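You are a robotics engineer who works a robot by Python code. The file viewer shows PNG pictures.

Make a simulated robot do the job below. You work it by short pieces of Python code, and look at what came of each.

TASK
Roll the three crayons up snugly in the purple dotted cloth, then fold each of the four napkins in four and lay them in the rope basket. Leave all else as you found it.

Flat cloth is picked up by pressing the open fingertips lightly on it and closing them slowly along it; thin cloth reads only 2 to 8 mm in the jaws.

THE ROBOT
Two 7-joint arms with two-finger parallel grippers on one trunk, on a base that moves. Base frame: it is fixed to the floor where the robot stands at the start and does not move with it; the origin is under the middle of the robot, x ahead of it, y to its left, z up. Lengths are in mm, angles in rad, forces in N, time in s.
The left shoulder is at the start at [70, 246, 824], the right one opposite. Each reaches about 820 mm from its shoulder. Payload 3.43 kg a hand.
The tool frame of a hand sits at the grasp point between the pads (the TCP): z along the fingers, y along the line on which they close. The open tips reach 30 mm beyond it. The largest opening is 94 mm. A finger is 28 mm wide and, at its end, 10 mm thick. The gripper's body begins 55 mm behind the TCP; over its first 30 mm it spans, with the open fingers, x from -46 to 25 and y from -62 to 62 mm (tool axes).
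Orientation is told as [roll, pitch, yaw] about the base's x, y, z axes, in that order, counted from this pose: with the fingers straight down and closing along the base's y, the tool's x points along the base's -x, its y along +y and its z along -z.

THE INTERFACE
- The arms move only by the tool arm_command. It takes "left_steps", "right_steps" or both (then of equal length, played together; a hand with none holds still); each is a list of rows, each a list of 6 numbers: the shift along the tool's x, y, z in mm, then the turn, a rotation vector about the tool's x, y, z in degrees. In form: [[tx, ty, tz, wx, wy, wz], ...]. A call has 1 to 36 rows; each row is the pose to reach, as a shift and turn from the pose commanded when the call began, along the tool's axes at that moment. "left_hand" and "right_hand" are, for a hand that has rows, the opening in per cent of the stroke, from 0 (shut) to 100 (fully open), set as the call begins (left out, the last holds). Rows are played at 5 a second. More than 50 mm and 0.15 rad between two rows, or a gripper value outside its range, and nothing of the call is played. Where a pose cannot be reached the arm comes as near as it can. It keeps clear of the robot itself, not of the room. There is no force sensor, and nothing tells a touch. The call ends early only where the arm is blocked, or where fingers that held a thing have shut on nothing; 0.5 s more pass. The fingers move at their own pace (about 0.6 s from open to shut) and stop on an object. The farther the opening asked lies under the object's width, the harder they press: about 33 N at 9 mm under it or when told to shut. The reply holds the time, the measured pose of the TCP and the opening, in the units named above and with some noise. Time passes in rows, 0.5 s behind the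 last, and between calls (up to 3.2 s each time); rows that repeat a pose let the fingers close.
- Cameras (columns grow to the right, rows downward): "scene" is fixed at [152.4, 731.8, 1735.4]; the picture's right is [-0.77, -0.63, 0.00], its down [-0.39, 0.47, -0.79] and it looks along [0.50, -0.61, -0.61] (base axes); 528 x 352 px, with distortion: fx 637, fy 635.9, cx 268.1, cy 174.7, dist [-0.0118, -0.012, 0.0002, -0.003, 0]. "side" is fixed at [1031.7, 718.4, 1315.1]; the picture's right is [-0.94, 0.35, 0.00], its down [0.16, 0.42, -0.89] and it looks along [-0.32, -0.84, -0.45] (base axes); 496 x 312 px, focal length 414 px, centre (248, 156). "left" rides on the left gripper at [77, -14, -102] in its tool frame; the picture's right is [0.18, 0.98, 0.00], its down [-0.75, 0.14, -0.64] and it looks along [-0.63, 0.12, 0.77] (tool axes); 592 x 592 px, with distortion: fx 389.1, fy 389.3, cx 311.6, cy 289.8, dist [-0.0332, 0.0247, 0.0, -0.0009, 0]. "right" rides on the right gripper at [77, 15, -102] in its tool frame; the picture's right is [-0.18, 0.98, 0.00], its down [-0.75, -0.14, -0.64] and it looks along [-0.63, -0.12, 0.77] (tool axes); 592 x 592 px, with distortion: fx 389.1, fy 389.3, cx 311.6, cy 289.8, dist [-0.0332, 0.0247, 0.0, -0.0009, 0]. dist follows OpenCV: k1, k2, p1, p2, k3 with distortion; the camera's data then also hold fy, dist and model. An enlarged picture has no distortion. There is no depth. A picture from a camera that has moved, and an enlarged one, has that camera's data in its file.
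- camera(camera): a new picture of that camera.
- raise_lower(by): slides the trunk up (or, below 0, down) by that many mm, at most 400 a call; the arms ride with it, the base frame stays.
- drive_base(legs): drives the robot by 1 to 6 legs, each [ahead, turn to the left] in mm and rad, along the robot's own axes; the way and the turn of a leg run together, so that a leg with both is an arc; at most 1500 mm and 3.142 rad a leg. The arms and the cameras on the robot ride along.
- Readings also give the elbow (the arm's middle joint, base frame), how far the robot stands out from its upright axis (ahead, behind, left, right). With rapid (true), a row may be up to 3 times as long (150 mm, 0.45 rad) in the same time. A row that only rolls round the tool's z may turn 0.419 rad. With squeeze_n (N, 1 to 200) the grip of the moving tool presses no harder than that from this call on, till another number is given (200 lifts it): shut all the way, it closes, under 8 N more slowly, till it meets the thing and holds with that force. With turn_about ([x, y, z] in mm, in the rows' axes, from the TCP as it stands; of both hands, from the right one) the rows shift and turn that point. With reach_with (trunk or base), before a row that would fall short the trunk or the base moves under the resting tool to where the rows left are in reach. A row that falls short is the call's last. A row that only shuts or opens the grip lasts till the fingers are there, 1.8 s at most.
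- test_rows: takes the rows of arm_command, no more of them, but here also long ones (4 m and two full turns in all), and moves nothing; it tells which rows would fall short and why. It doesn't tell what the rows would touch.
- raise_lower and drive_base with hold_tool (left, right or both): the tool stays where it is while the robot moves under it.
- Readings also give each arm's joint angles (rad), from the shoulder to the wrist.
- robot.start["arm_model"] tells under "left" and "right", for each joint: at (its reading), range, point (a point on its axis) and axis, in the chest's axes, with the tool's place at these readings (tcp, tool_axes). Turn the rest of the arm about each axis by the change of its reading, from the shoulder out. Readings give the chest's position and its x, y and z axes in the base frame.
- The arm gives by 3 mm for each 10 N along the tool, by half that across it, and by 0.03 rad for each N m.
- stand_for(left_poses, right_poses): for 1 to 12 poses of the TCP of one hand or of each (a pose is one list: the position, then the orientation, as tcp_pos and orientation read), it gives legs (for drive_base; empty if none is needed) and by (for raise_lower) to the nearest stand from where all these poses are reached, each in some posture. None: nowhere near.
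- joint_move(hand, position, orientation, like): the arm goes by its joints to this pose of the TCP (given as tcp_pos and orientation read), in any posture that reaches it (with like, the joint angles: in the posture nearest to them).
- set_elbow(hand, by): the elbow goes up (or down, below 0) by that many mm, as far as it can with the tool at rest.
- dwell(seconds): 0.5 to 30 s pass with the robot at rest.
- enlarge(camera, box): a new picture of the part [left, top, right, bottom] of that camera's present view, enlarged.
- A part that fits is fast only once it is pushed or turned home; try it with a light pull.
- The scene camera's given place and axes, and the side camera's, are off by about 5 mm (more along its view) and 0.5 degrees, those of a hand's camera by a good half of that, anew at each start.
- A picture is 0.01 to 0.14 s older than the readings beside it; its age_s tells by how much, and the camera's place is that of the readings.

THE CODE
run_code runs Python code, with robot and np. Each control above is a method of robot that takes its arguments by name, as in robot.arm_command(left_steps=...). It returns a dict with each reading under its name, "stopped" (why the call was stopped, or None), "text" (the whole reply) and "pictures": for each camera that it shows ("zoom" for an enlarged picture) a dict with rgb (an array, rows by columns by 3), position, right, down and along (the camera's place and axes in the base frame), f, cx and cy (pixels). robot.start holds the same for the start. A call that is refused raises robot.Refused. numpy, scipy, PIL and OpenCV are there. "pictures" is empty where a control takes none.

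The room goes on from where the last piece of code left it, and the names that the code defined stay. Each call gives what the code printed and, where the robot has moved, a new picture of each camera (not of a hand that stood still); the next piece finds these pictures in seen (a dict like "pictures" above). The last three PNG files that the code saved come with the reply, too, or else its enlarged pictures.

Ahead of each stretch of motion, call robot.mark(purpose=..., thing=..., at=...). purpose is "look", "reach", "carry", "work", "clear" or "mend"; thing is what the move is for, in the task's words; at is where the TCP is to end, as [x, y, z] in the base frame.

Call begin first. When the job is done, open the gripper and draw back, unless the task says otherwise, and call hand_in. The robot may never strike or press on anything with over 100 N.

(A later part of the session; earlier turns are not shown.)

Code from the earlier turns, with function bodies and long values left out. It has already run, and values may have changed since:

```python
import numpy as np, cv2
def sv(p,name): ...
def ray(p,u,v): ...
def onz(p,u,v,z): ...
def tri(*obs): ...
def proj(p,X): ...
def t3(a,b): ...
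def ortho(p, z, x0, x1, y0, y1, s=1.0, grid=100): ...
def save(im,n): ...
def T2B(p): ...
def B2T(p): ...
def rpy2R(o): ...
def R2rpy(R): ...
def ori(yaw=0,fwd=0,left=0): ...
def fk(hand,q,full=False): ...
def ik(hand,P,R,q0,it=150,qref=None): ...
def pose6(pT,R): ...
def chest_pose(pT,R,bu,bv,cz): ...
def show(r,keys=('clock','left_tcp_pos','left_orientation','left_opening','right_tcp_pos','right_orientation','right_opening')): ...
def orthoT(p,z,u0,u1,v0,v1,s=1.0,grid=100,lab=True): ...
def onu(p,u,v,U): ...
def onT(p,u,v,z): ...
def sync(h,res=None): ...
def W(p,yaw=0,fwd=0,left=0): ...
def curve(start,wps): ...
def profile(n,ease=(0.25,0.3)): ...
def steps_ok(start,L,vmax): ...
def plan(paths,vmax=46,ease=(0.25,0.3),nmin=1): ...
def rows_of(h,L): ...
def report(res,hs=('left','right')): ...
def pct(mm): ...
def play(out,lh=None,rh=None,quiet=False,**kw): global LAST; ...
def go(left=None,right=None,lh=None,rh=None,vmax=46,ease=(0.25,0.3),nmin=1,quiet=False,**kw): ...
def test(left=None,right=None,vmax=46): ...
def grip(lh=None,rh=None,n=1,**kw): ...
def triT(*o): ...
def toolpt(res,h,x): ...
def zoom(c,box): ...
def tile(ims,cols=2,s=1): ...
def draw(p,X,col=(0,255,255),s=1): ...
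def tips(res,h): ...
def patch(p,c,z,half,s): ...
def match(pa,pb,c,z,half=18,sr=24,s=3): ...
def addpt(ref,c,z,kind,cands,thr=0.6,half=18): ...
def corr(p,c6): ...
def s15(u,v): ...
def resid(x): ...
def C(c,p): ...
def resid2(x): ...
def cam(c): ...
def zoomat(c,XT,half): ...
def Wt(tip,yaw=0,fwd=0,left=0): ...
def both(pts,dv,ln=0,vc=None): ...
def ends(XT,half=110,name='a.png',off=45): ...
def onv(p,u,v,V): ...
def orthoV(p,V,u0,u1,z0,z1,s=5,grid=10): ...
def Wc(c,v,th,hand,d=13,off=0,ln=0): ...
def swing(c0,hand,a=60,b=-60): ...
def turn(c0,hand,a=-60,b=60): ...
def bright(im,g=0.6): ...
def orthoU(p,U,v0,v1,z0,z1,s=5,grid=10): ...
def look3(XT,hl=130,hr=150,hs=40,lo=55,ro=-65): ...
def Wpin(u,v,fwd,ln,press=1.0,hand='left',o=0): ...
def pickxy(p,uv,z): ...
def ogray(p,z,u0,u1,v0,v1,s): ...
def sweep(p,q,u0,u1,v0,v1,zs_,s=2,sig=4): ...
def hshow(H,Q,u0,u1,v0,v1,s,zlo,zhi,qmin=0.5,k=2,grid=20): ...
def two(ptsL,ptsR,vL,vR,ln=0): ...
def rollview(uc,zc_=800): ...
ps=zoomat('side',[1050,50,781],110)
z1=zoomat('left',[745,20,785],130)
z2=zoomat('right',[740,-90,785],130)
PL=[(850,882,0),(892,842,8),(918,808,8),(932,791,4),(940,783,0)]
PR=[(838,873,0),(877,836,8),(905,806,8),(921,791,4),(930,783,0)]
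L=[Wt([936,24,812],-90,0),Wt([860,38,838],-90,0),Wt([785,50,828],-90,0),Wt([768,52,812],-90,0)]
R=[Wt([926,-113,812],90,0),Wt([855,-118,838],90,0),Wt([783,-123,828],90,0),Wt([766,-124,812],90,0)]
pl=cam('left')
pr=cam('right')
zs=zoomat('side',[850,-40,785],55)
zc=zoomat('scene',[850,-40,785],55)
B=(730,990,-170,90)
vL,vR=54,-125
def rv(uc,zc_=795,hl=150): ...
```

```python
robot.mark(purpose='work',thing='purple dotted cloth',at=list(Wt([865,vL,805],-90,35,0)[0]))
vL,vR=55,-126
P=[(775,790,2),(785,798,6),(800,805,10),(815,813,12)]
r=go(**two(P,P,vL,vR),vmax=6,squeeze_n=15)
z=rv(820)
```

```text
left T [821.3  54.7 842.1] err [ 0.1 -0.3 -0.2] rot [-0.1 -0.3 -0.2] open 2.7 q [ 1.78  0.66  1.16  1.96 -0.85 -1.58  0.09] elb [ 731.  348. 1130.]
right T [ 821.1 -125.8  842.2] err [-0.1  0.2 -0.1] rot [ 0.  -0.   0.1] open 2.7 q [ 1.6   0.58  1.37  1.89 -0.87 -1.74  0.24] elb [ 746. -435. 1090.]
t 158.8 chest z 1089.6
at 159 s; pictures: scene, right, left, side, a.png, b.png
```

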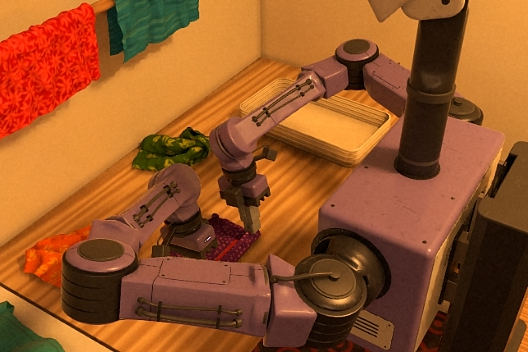

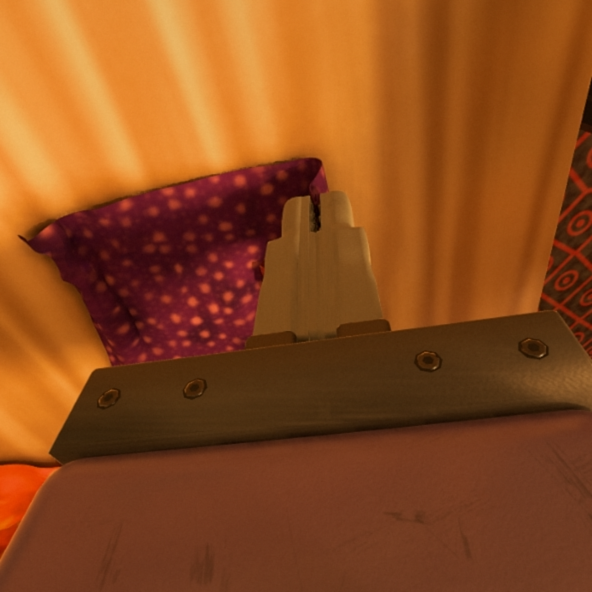

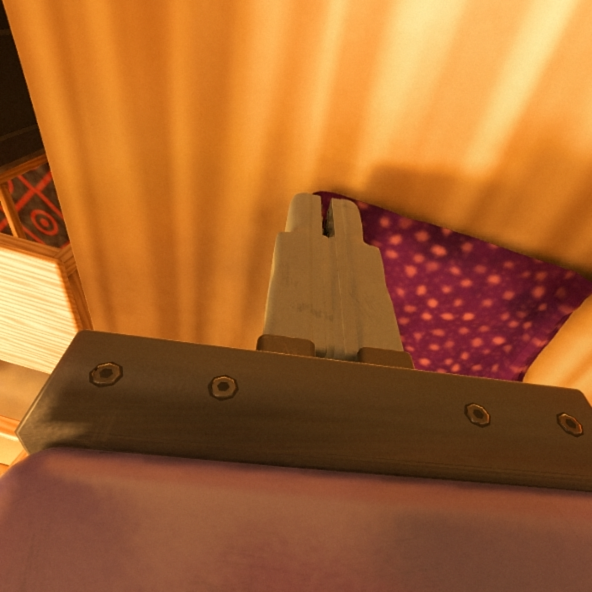

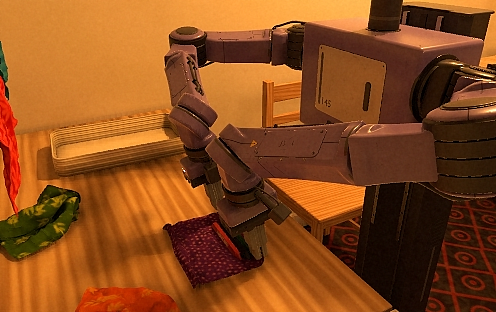

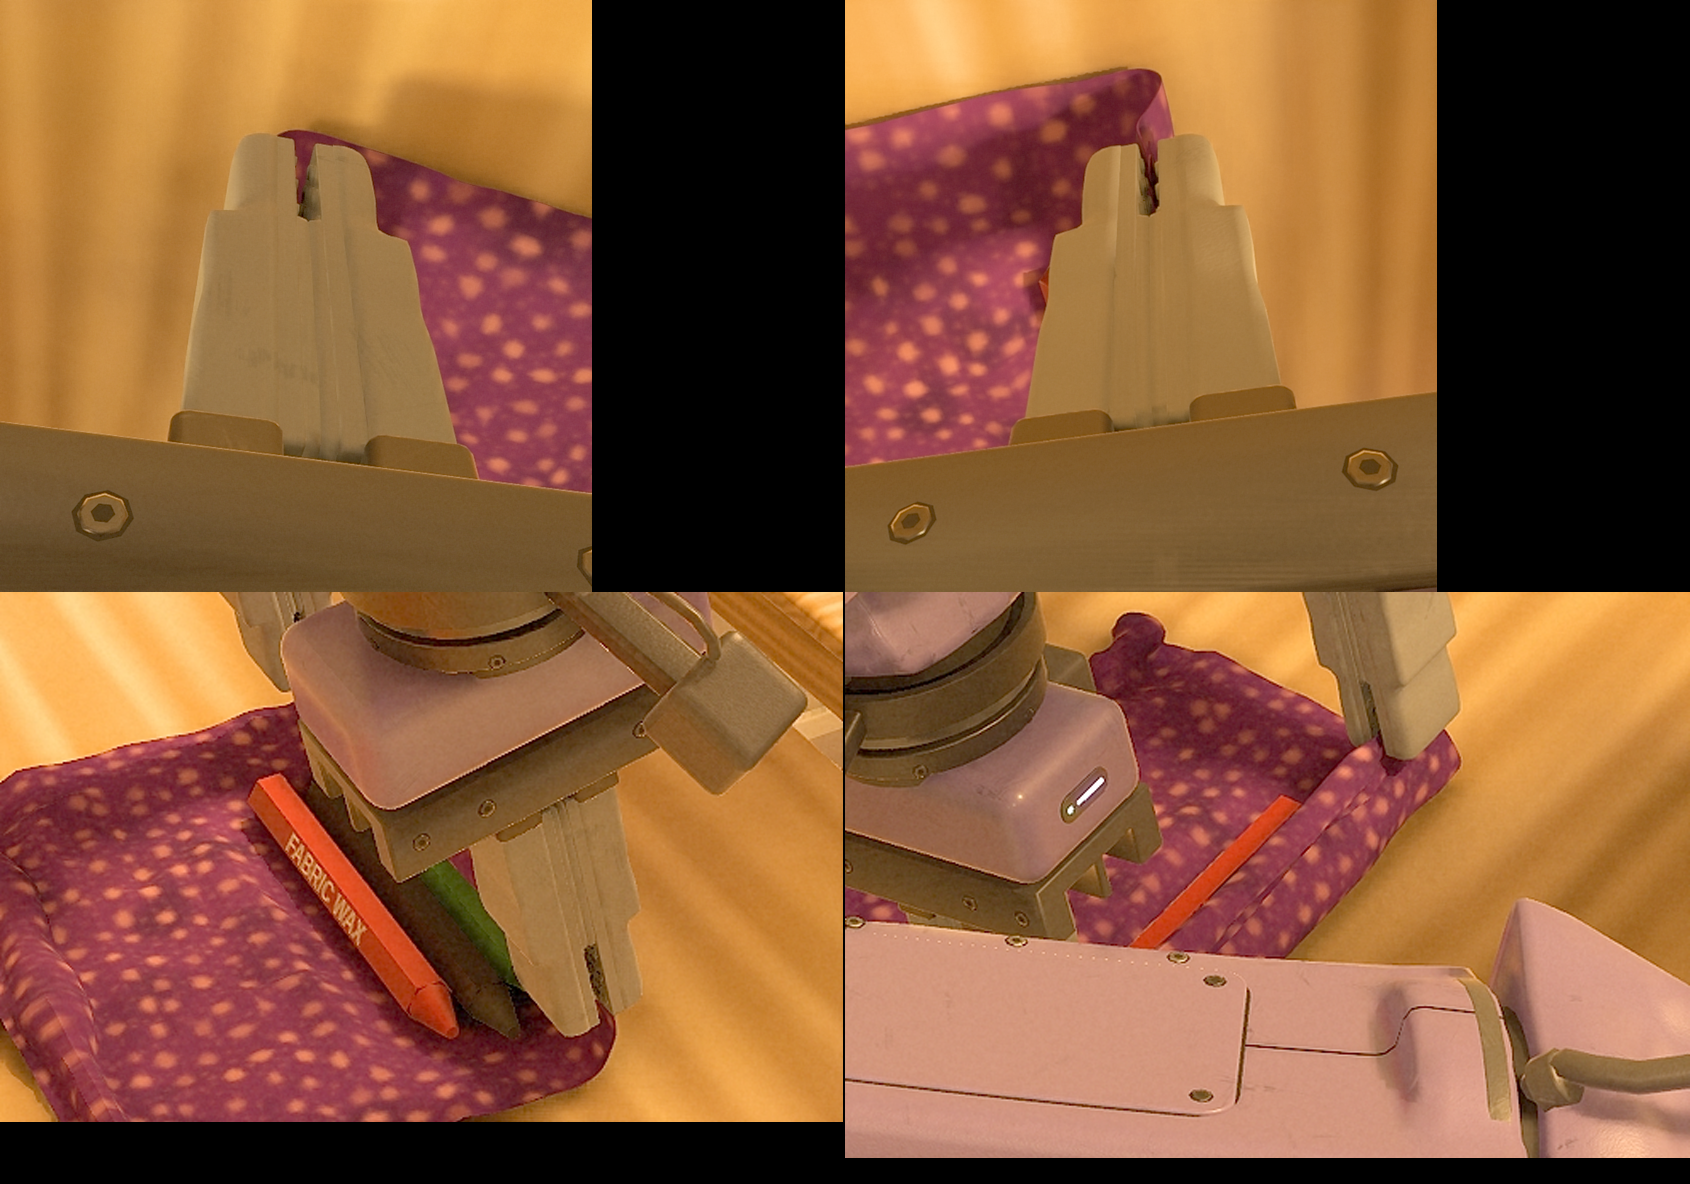

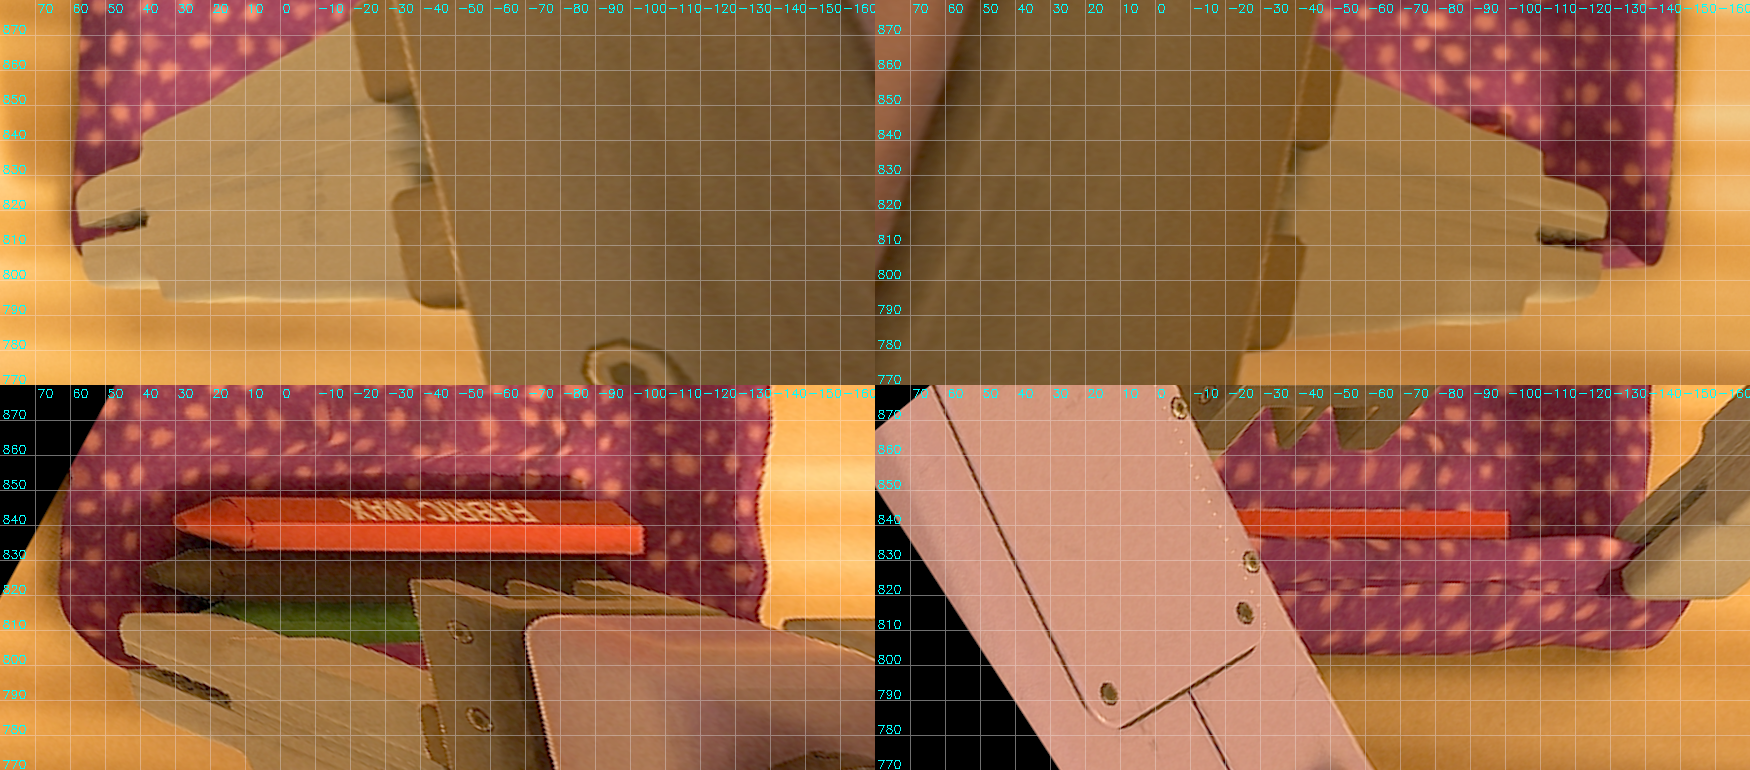

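```python
P=[(821,821,12)]
r=go(**two(P,P,vL,vR),vmax=4,quiet=True)
z=rv(830)
```

```text
at 160 s; pictures: scene, right, left, side, a.png, b.png
```

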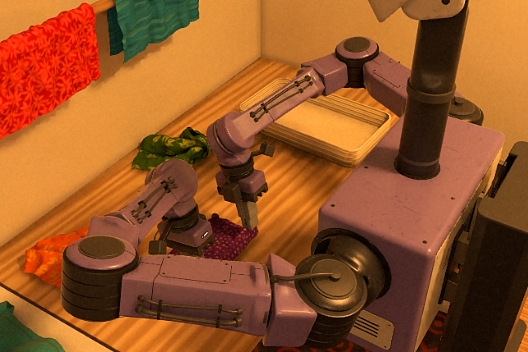

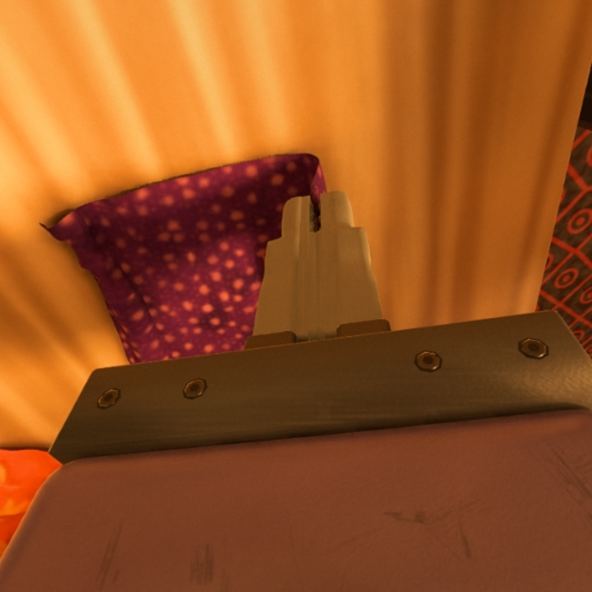

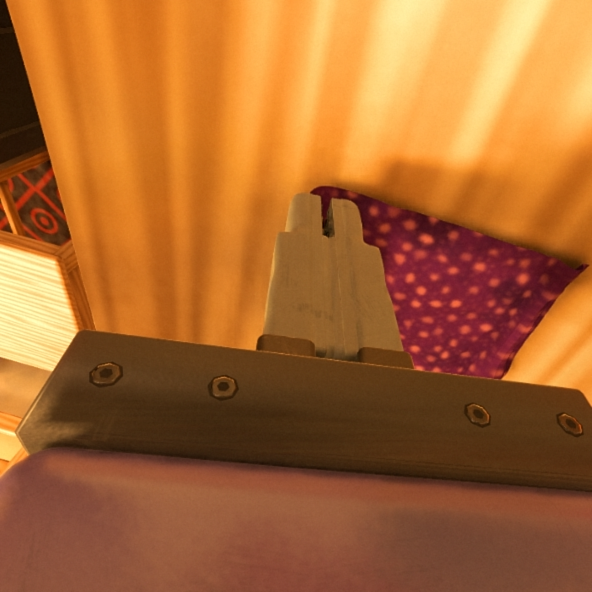

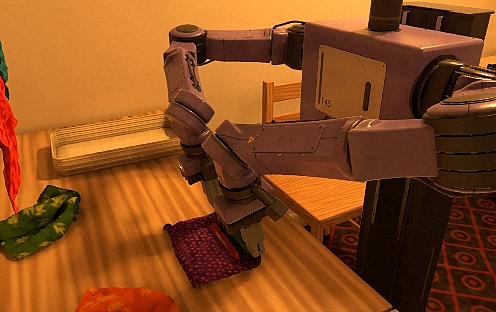

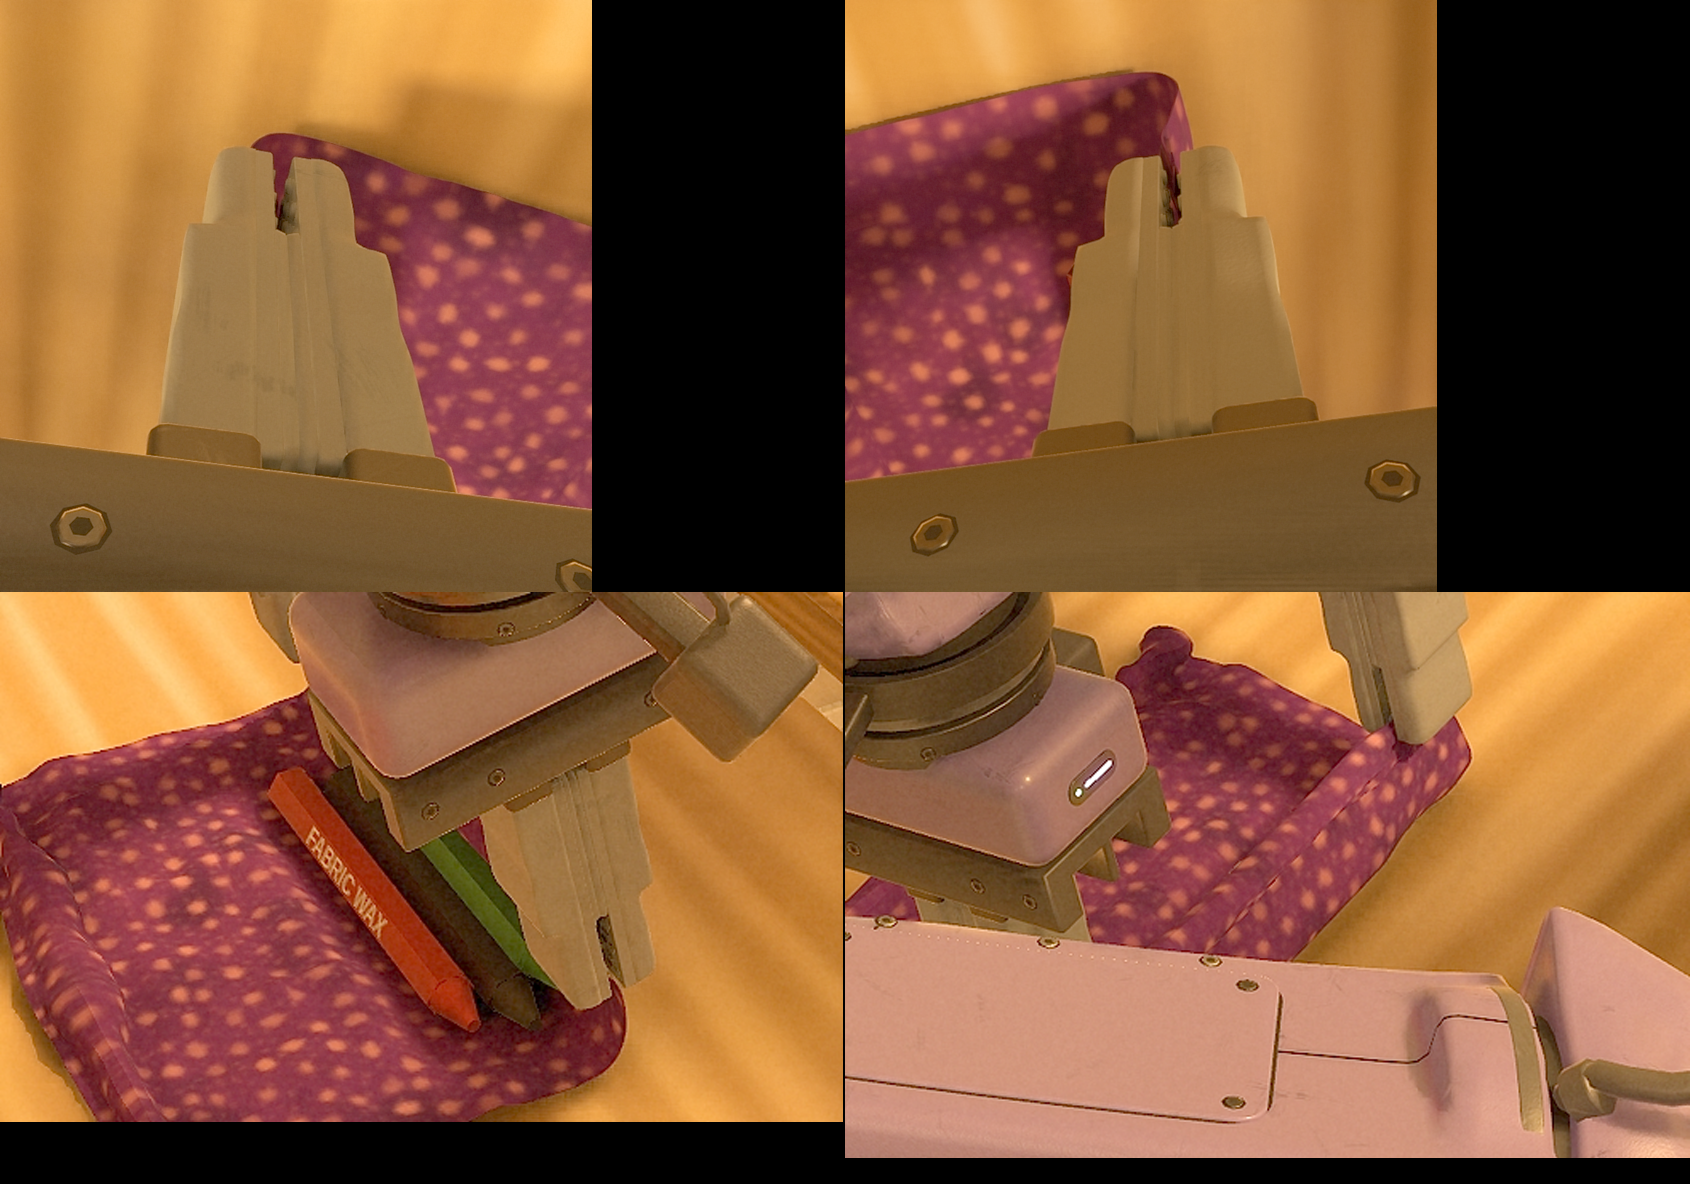

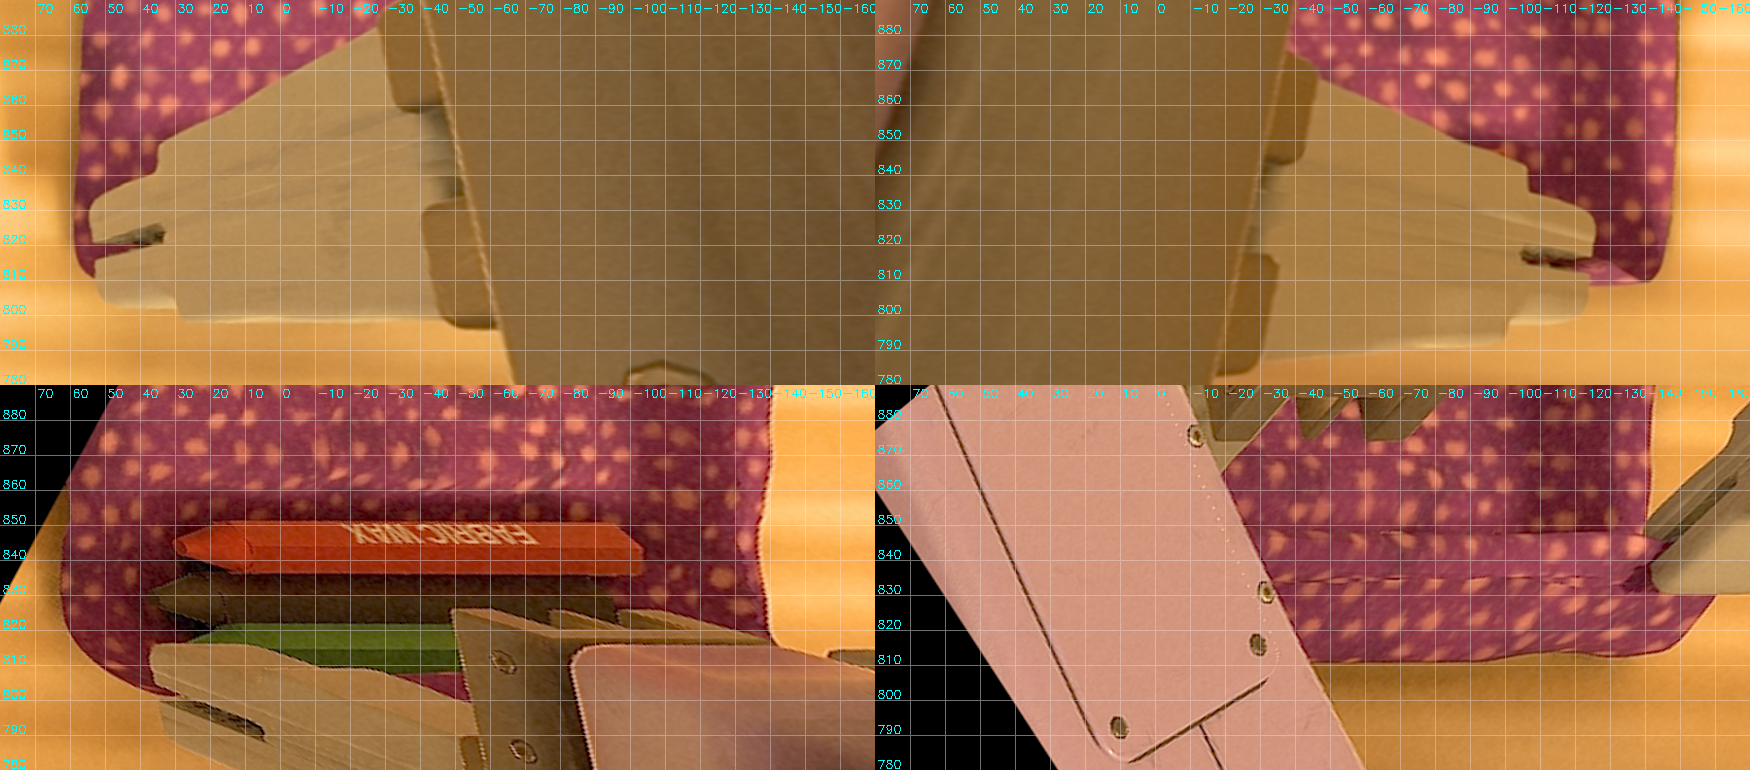

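```python
P=[(817,827,10),(815,834,10)]
r=go(**two(P,P,vL,vR),vmax=4,quiet=True)
z=rv(830)
```

```text
at 162 s; pictures: scene, right, left, side, a.png, b.png
```

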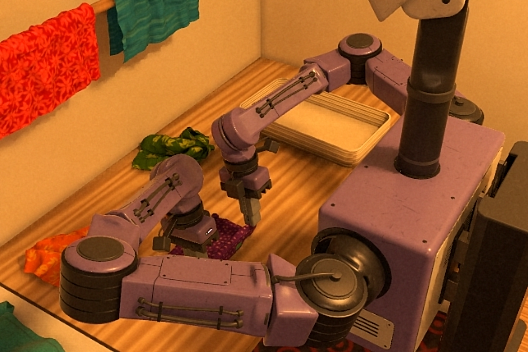

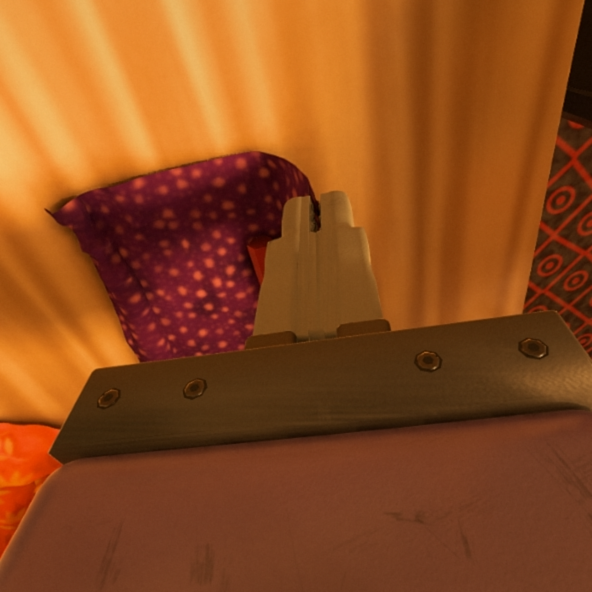

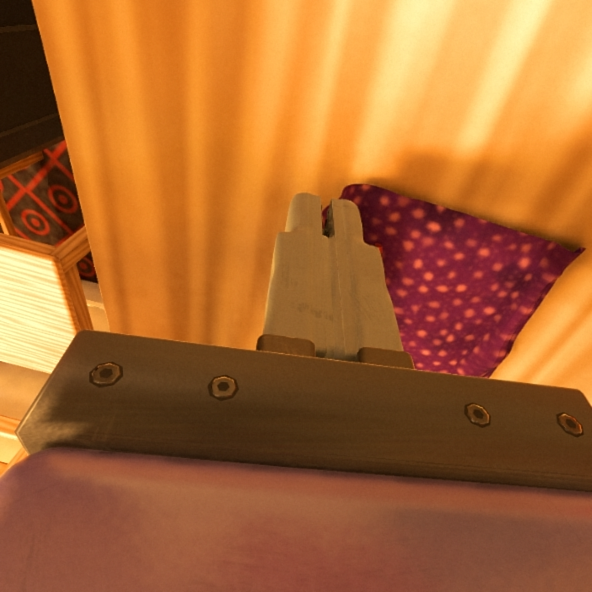

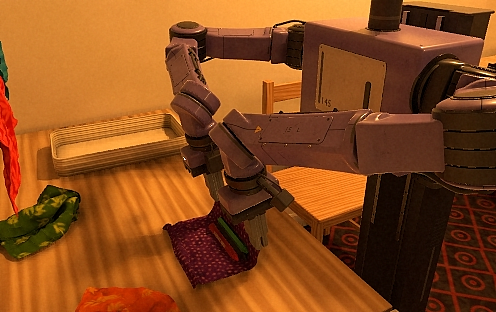

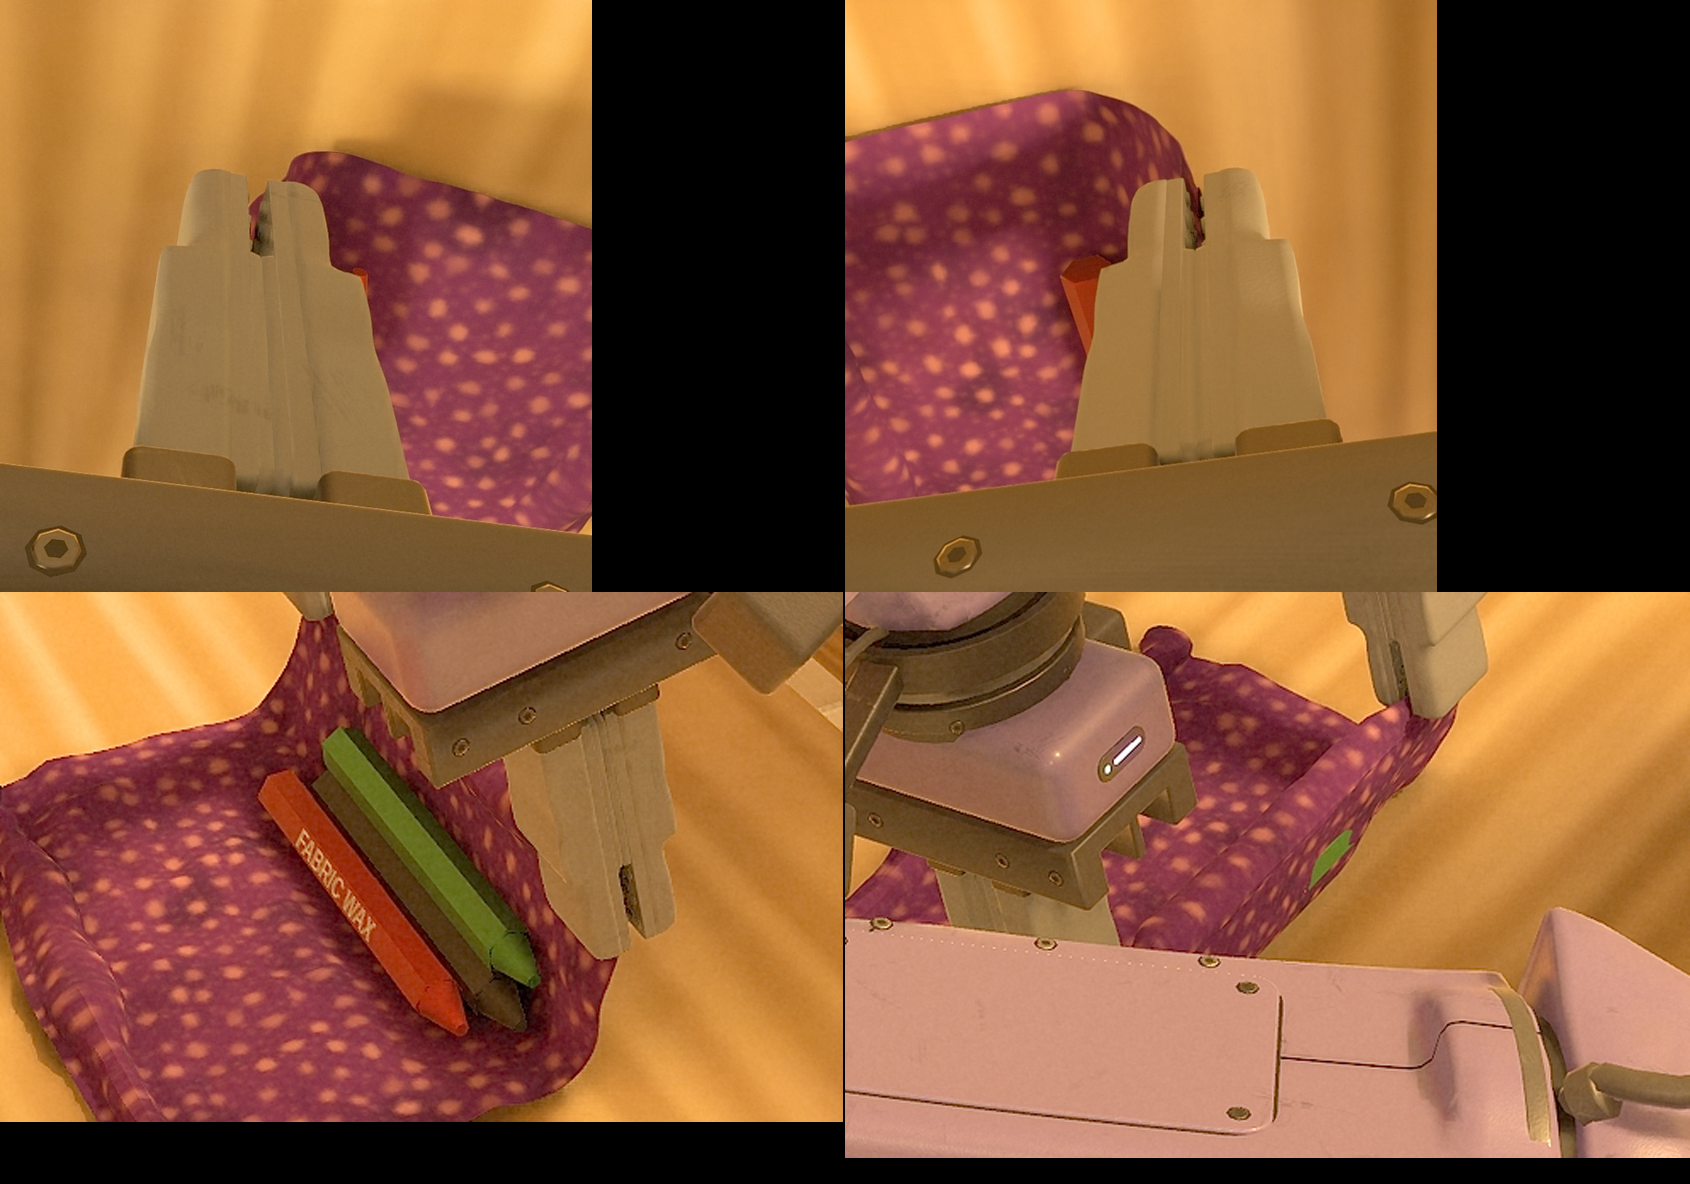

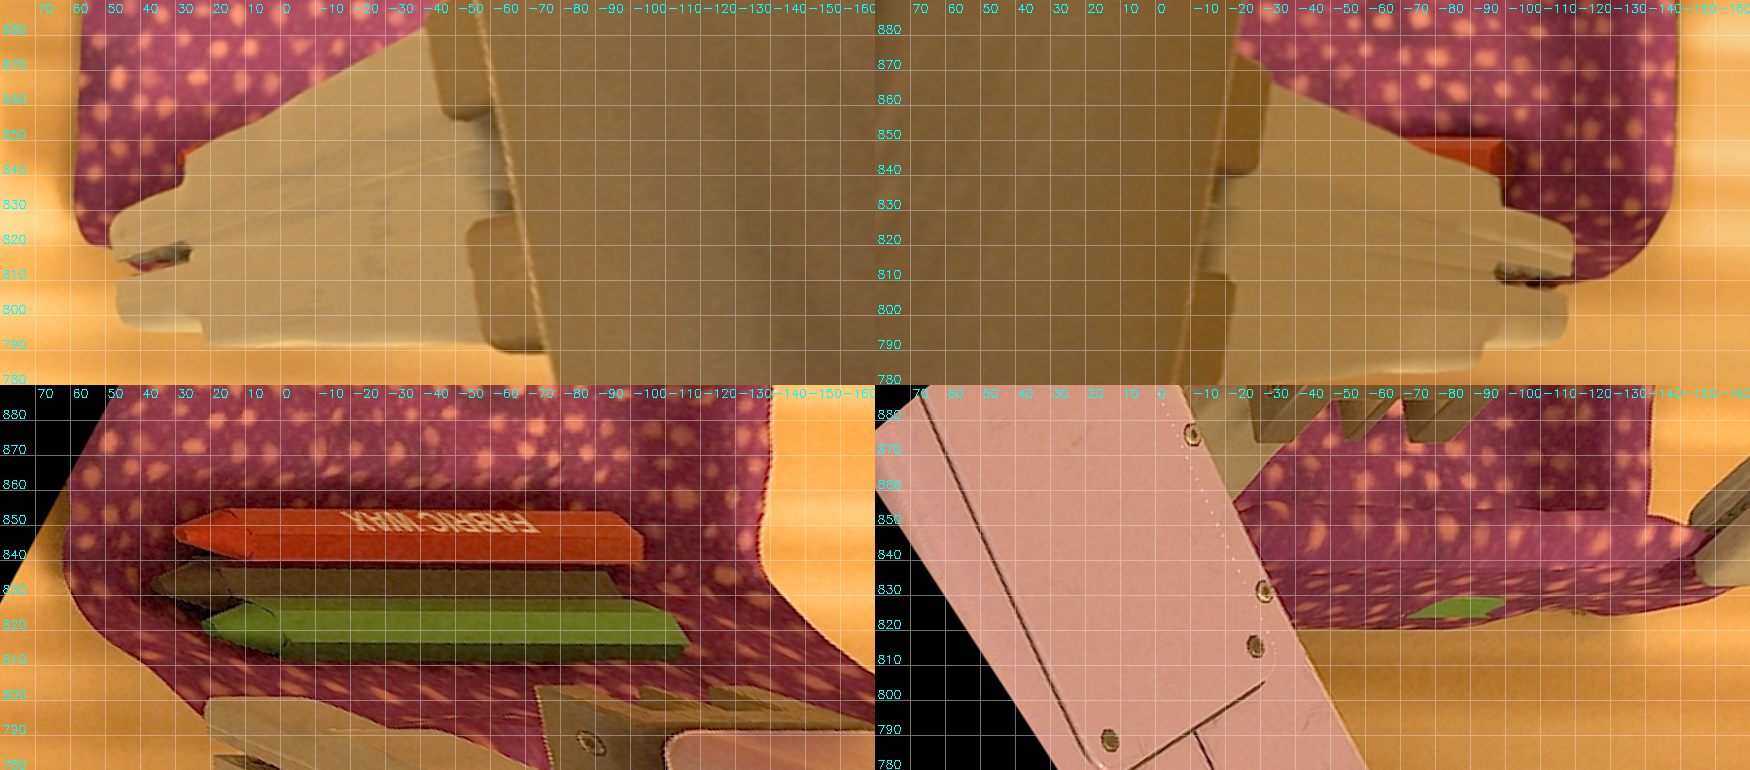

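```python
P=[(832,833,18),(848,824,27),(856,811,33),(856,801,35)]
r=go(**two(P,P,vL,vR),vmax=6)
z=rv(845)
z1,z2,zs,zc=z
save(tile([orthoV(z1,58,800,900,770,830,s=8),orthoV(z2,-140,800,900,770,830,s=8),orthoV(zs,58,800,900,770,830,s=8)],2),'c.png')
```

```text
left T [873.8  55.1 825.5] err [ 0.6  0.1 -0.1] rot [-0.1 -0.2  0. ] open 2.3 q [ 1.65  0.41  1.13  1.36 -0.3  -1.95 -0.12] elb [ 765.  283. 1100.]
right T [ 873.5 -126.1  825.8] err [ 0.3 -0.1  0.2] rot [-0.  -0.1 -0. ] open 2.7 q [ 1.52  0.34  1.33  1.29 -0.36 -2.07  0.04] elb [ 770. -372. 1068.]
t 165.2 chest z 1090.1
at 165 s; pictures: scene, right, left, side, a.png, b.png, c.png
```

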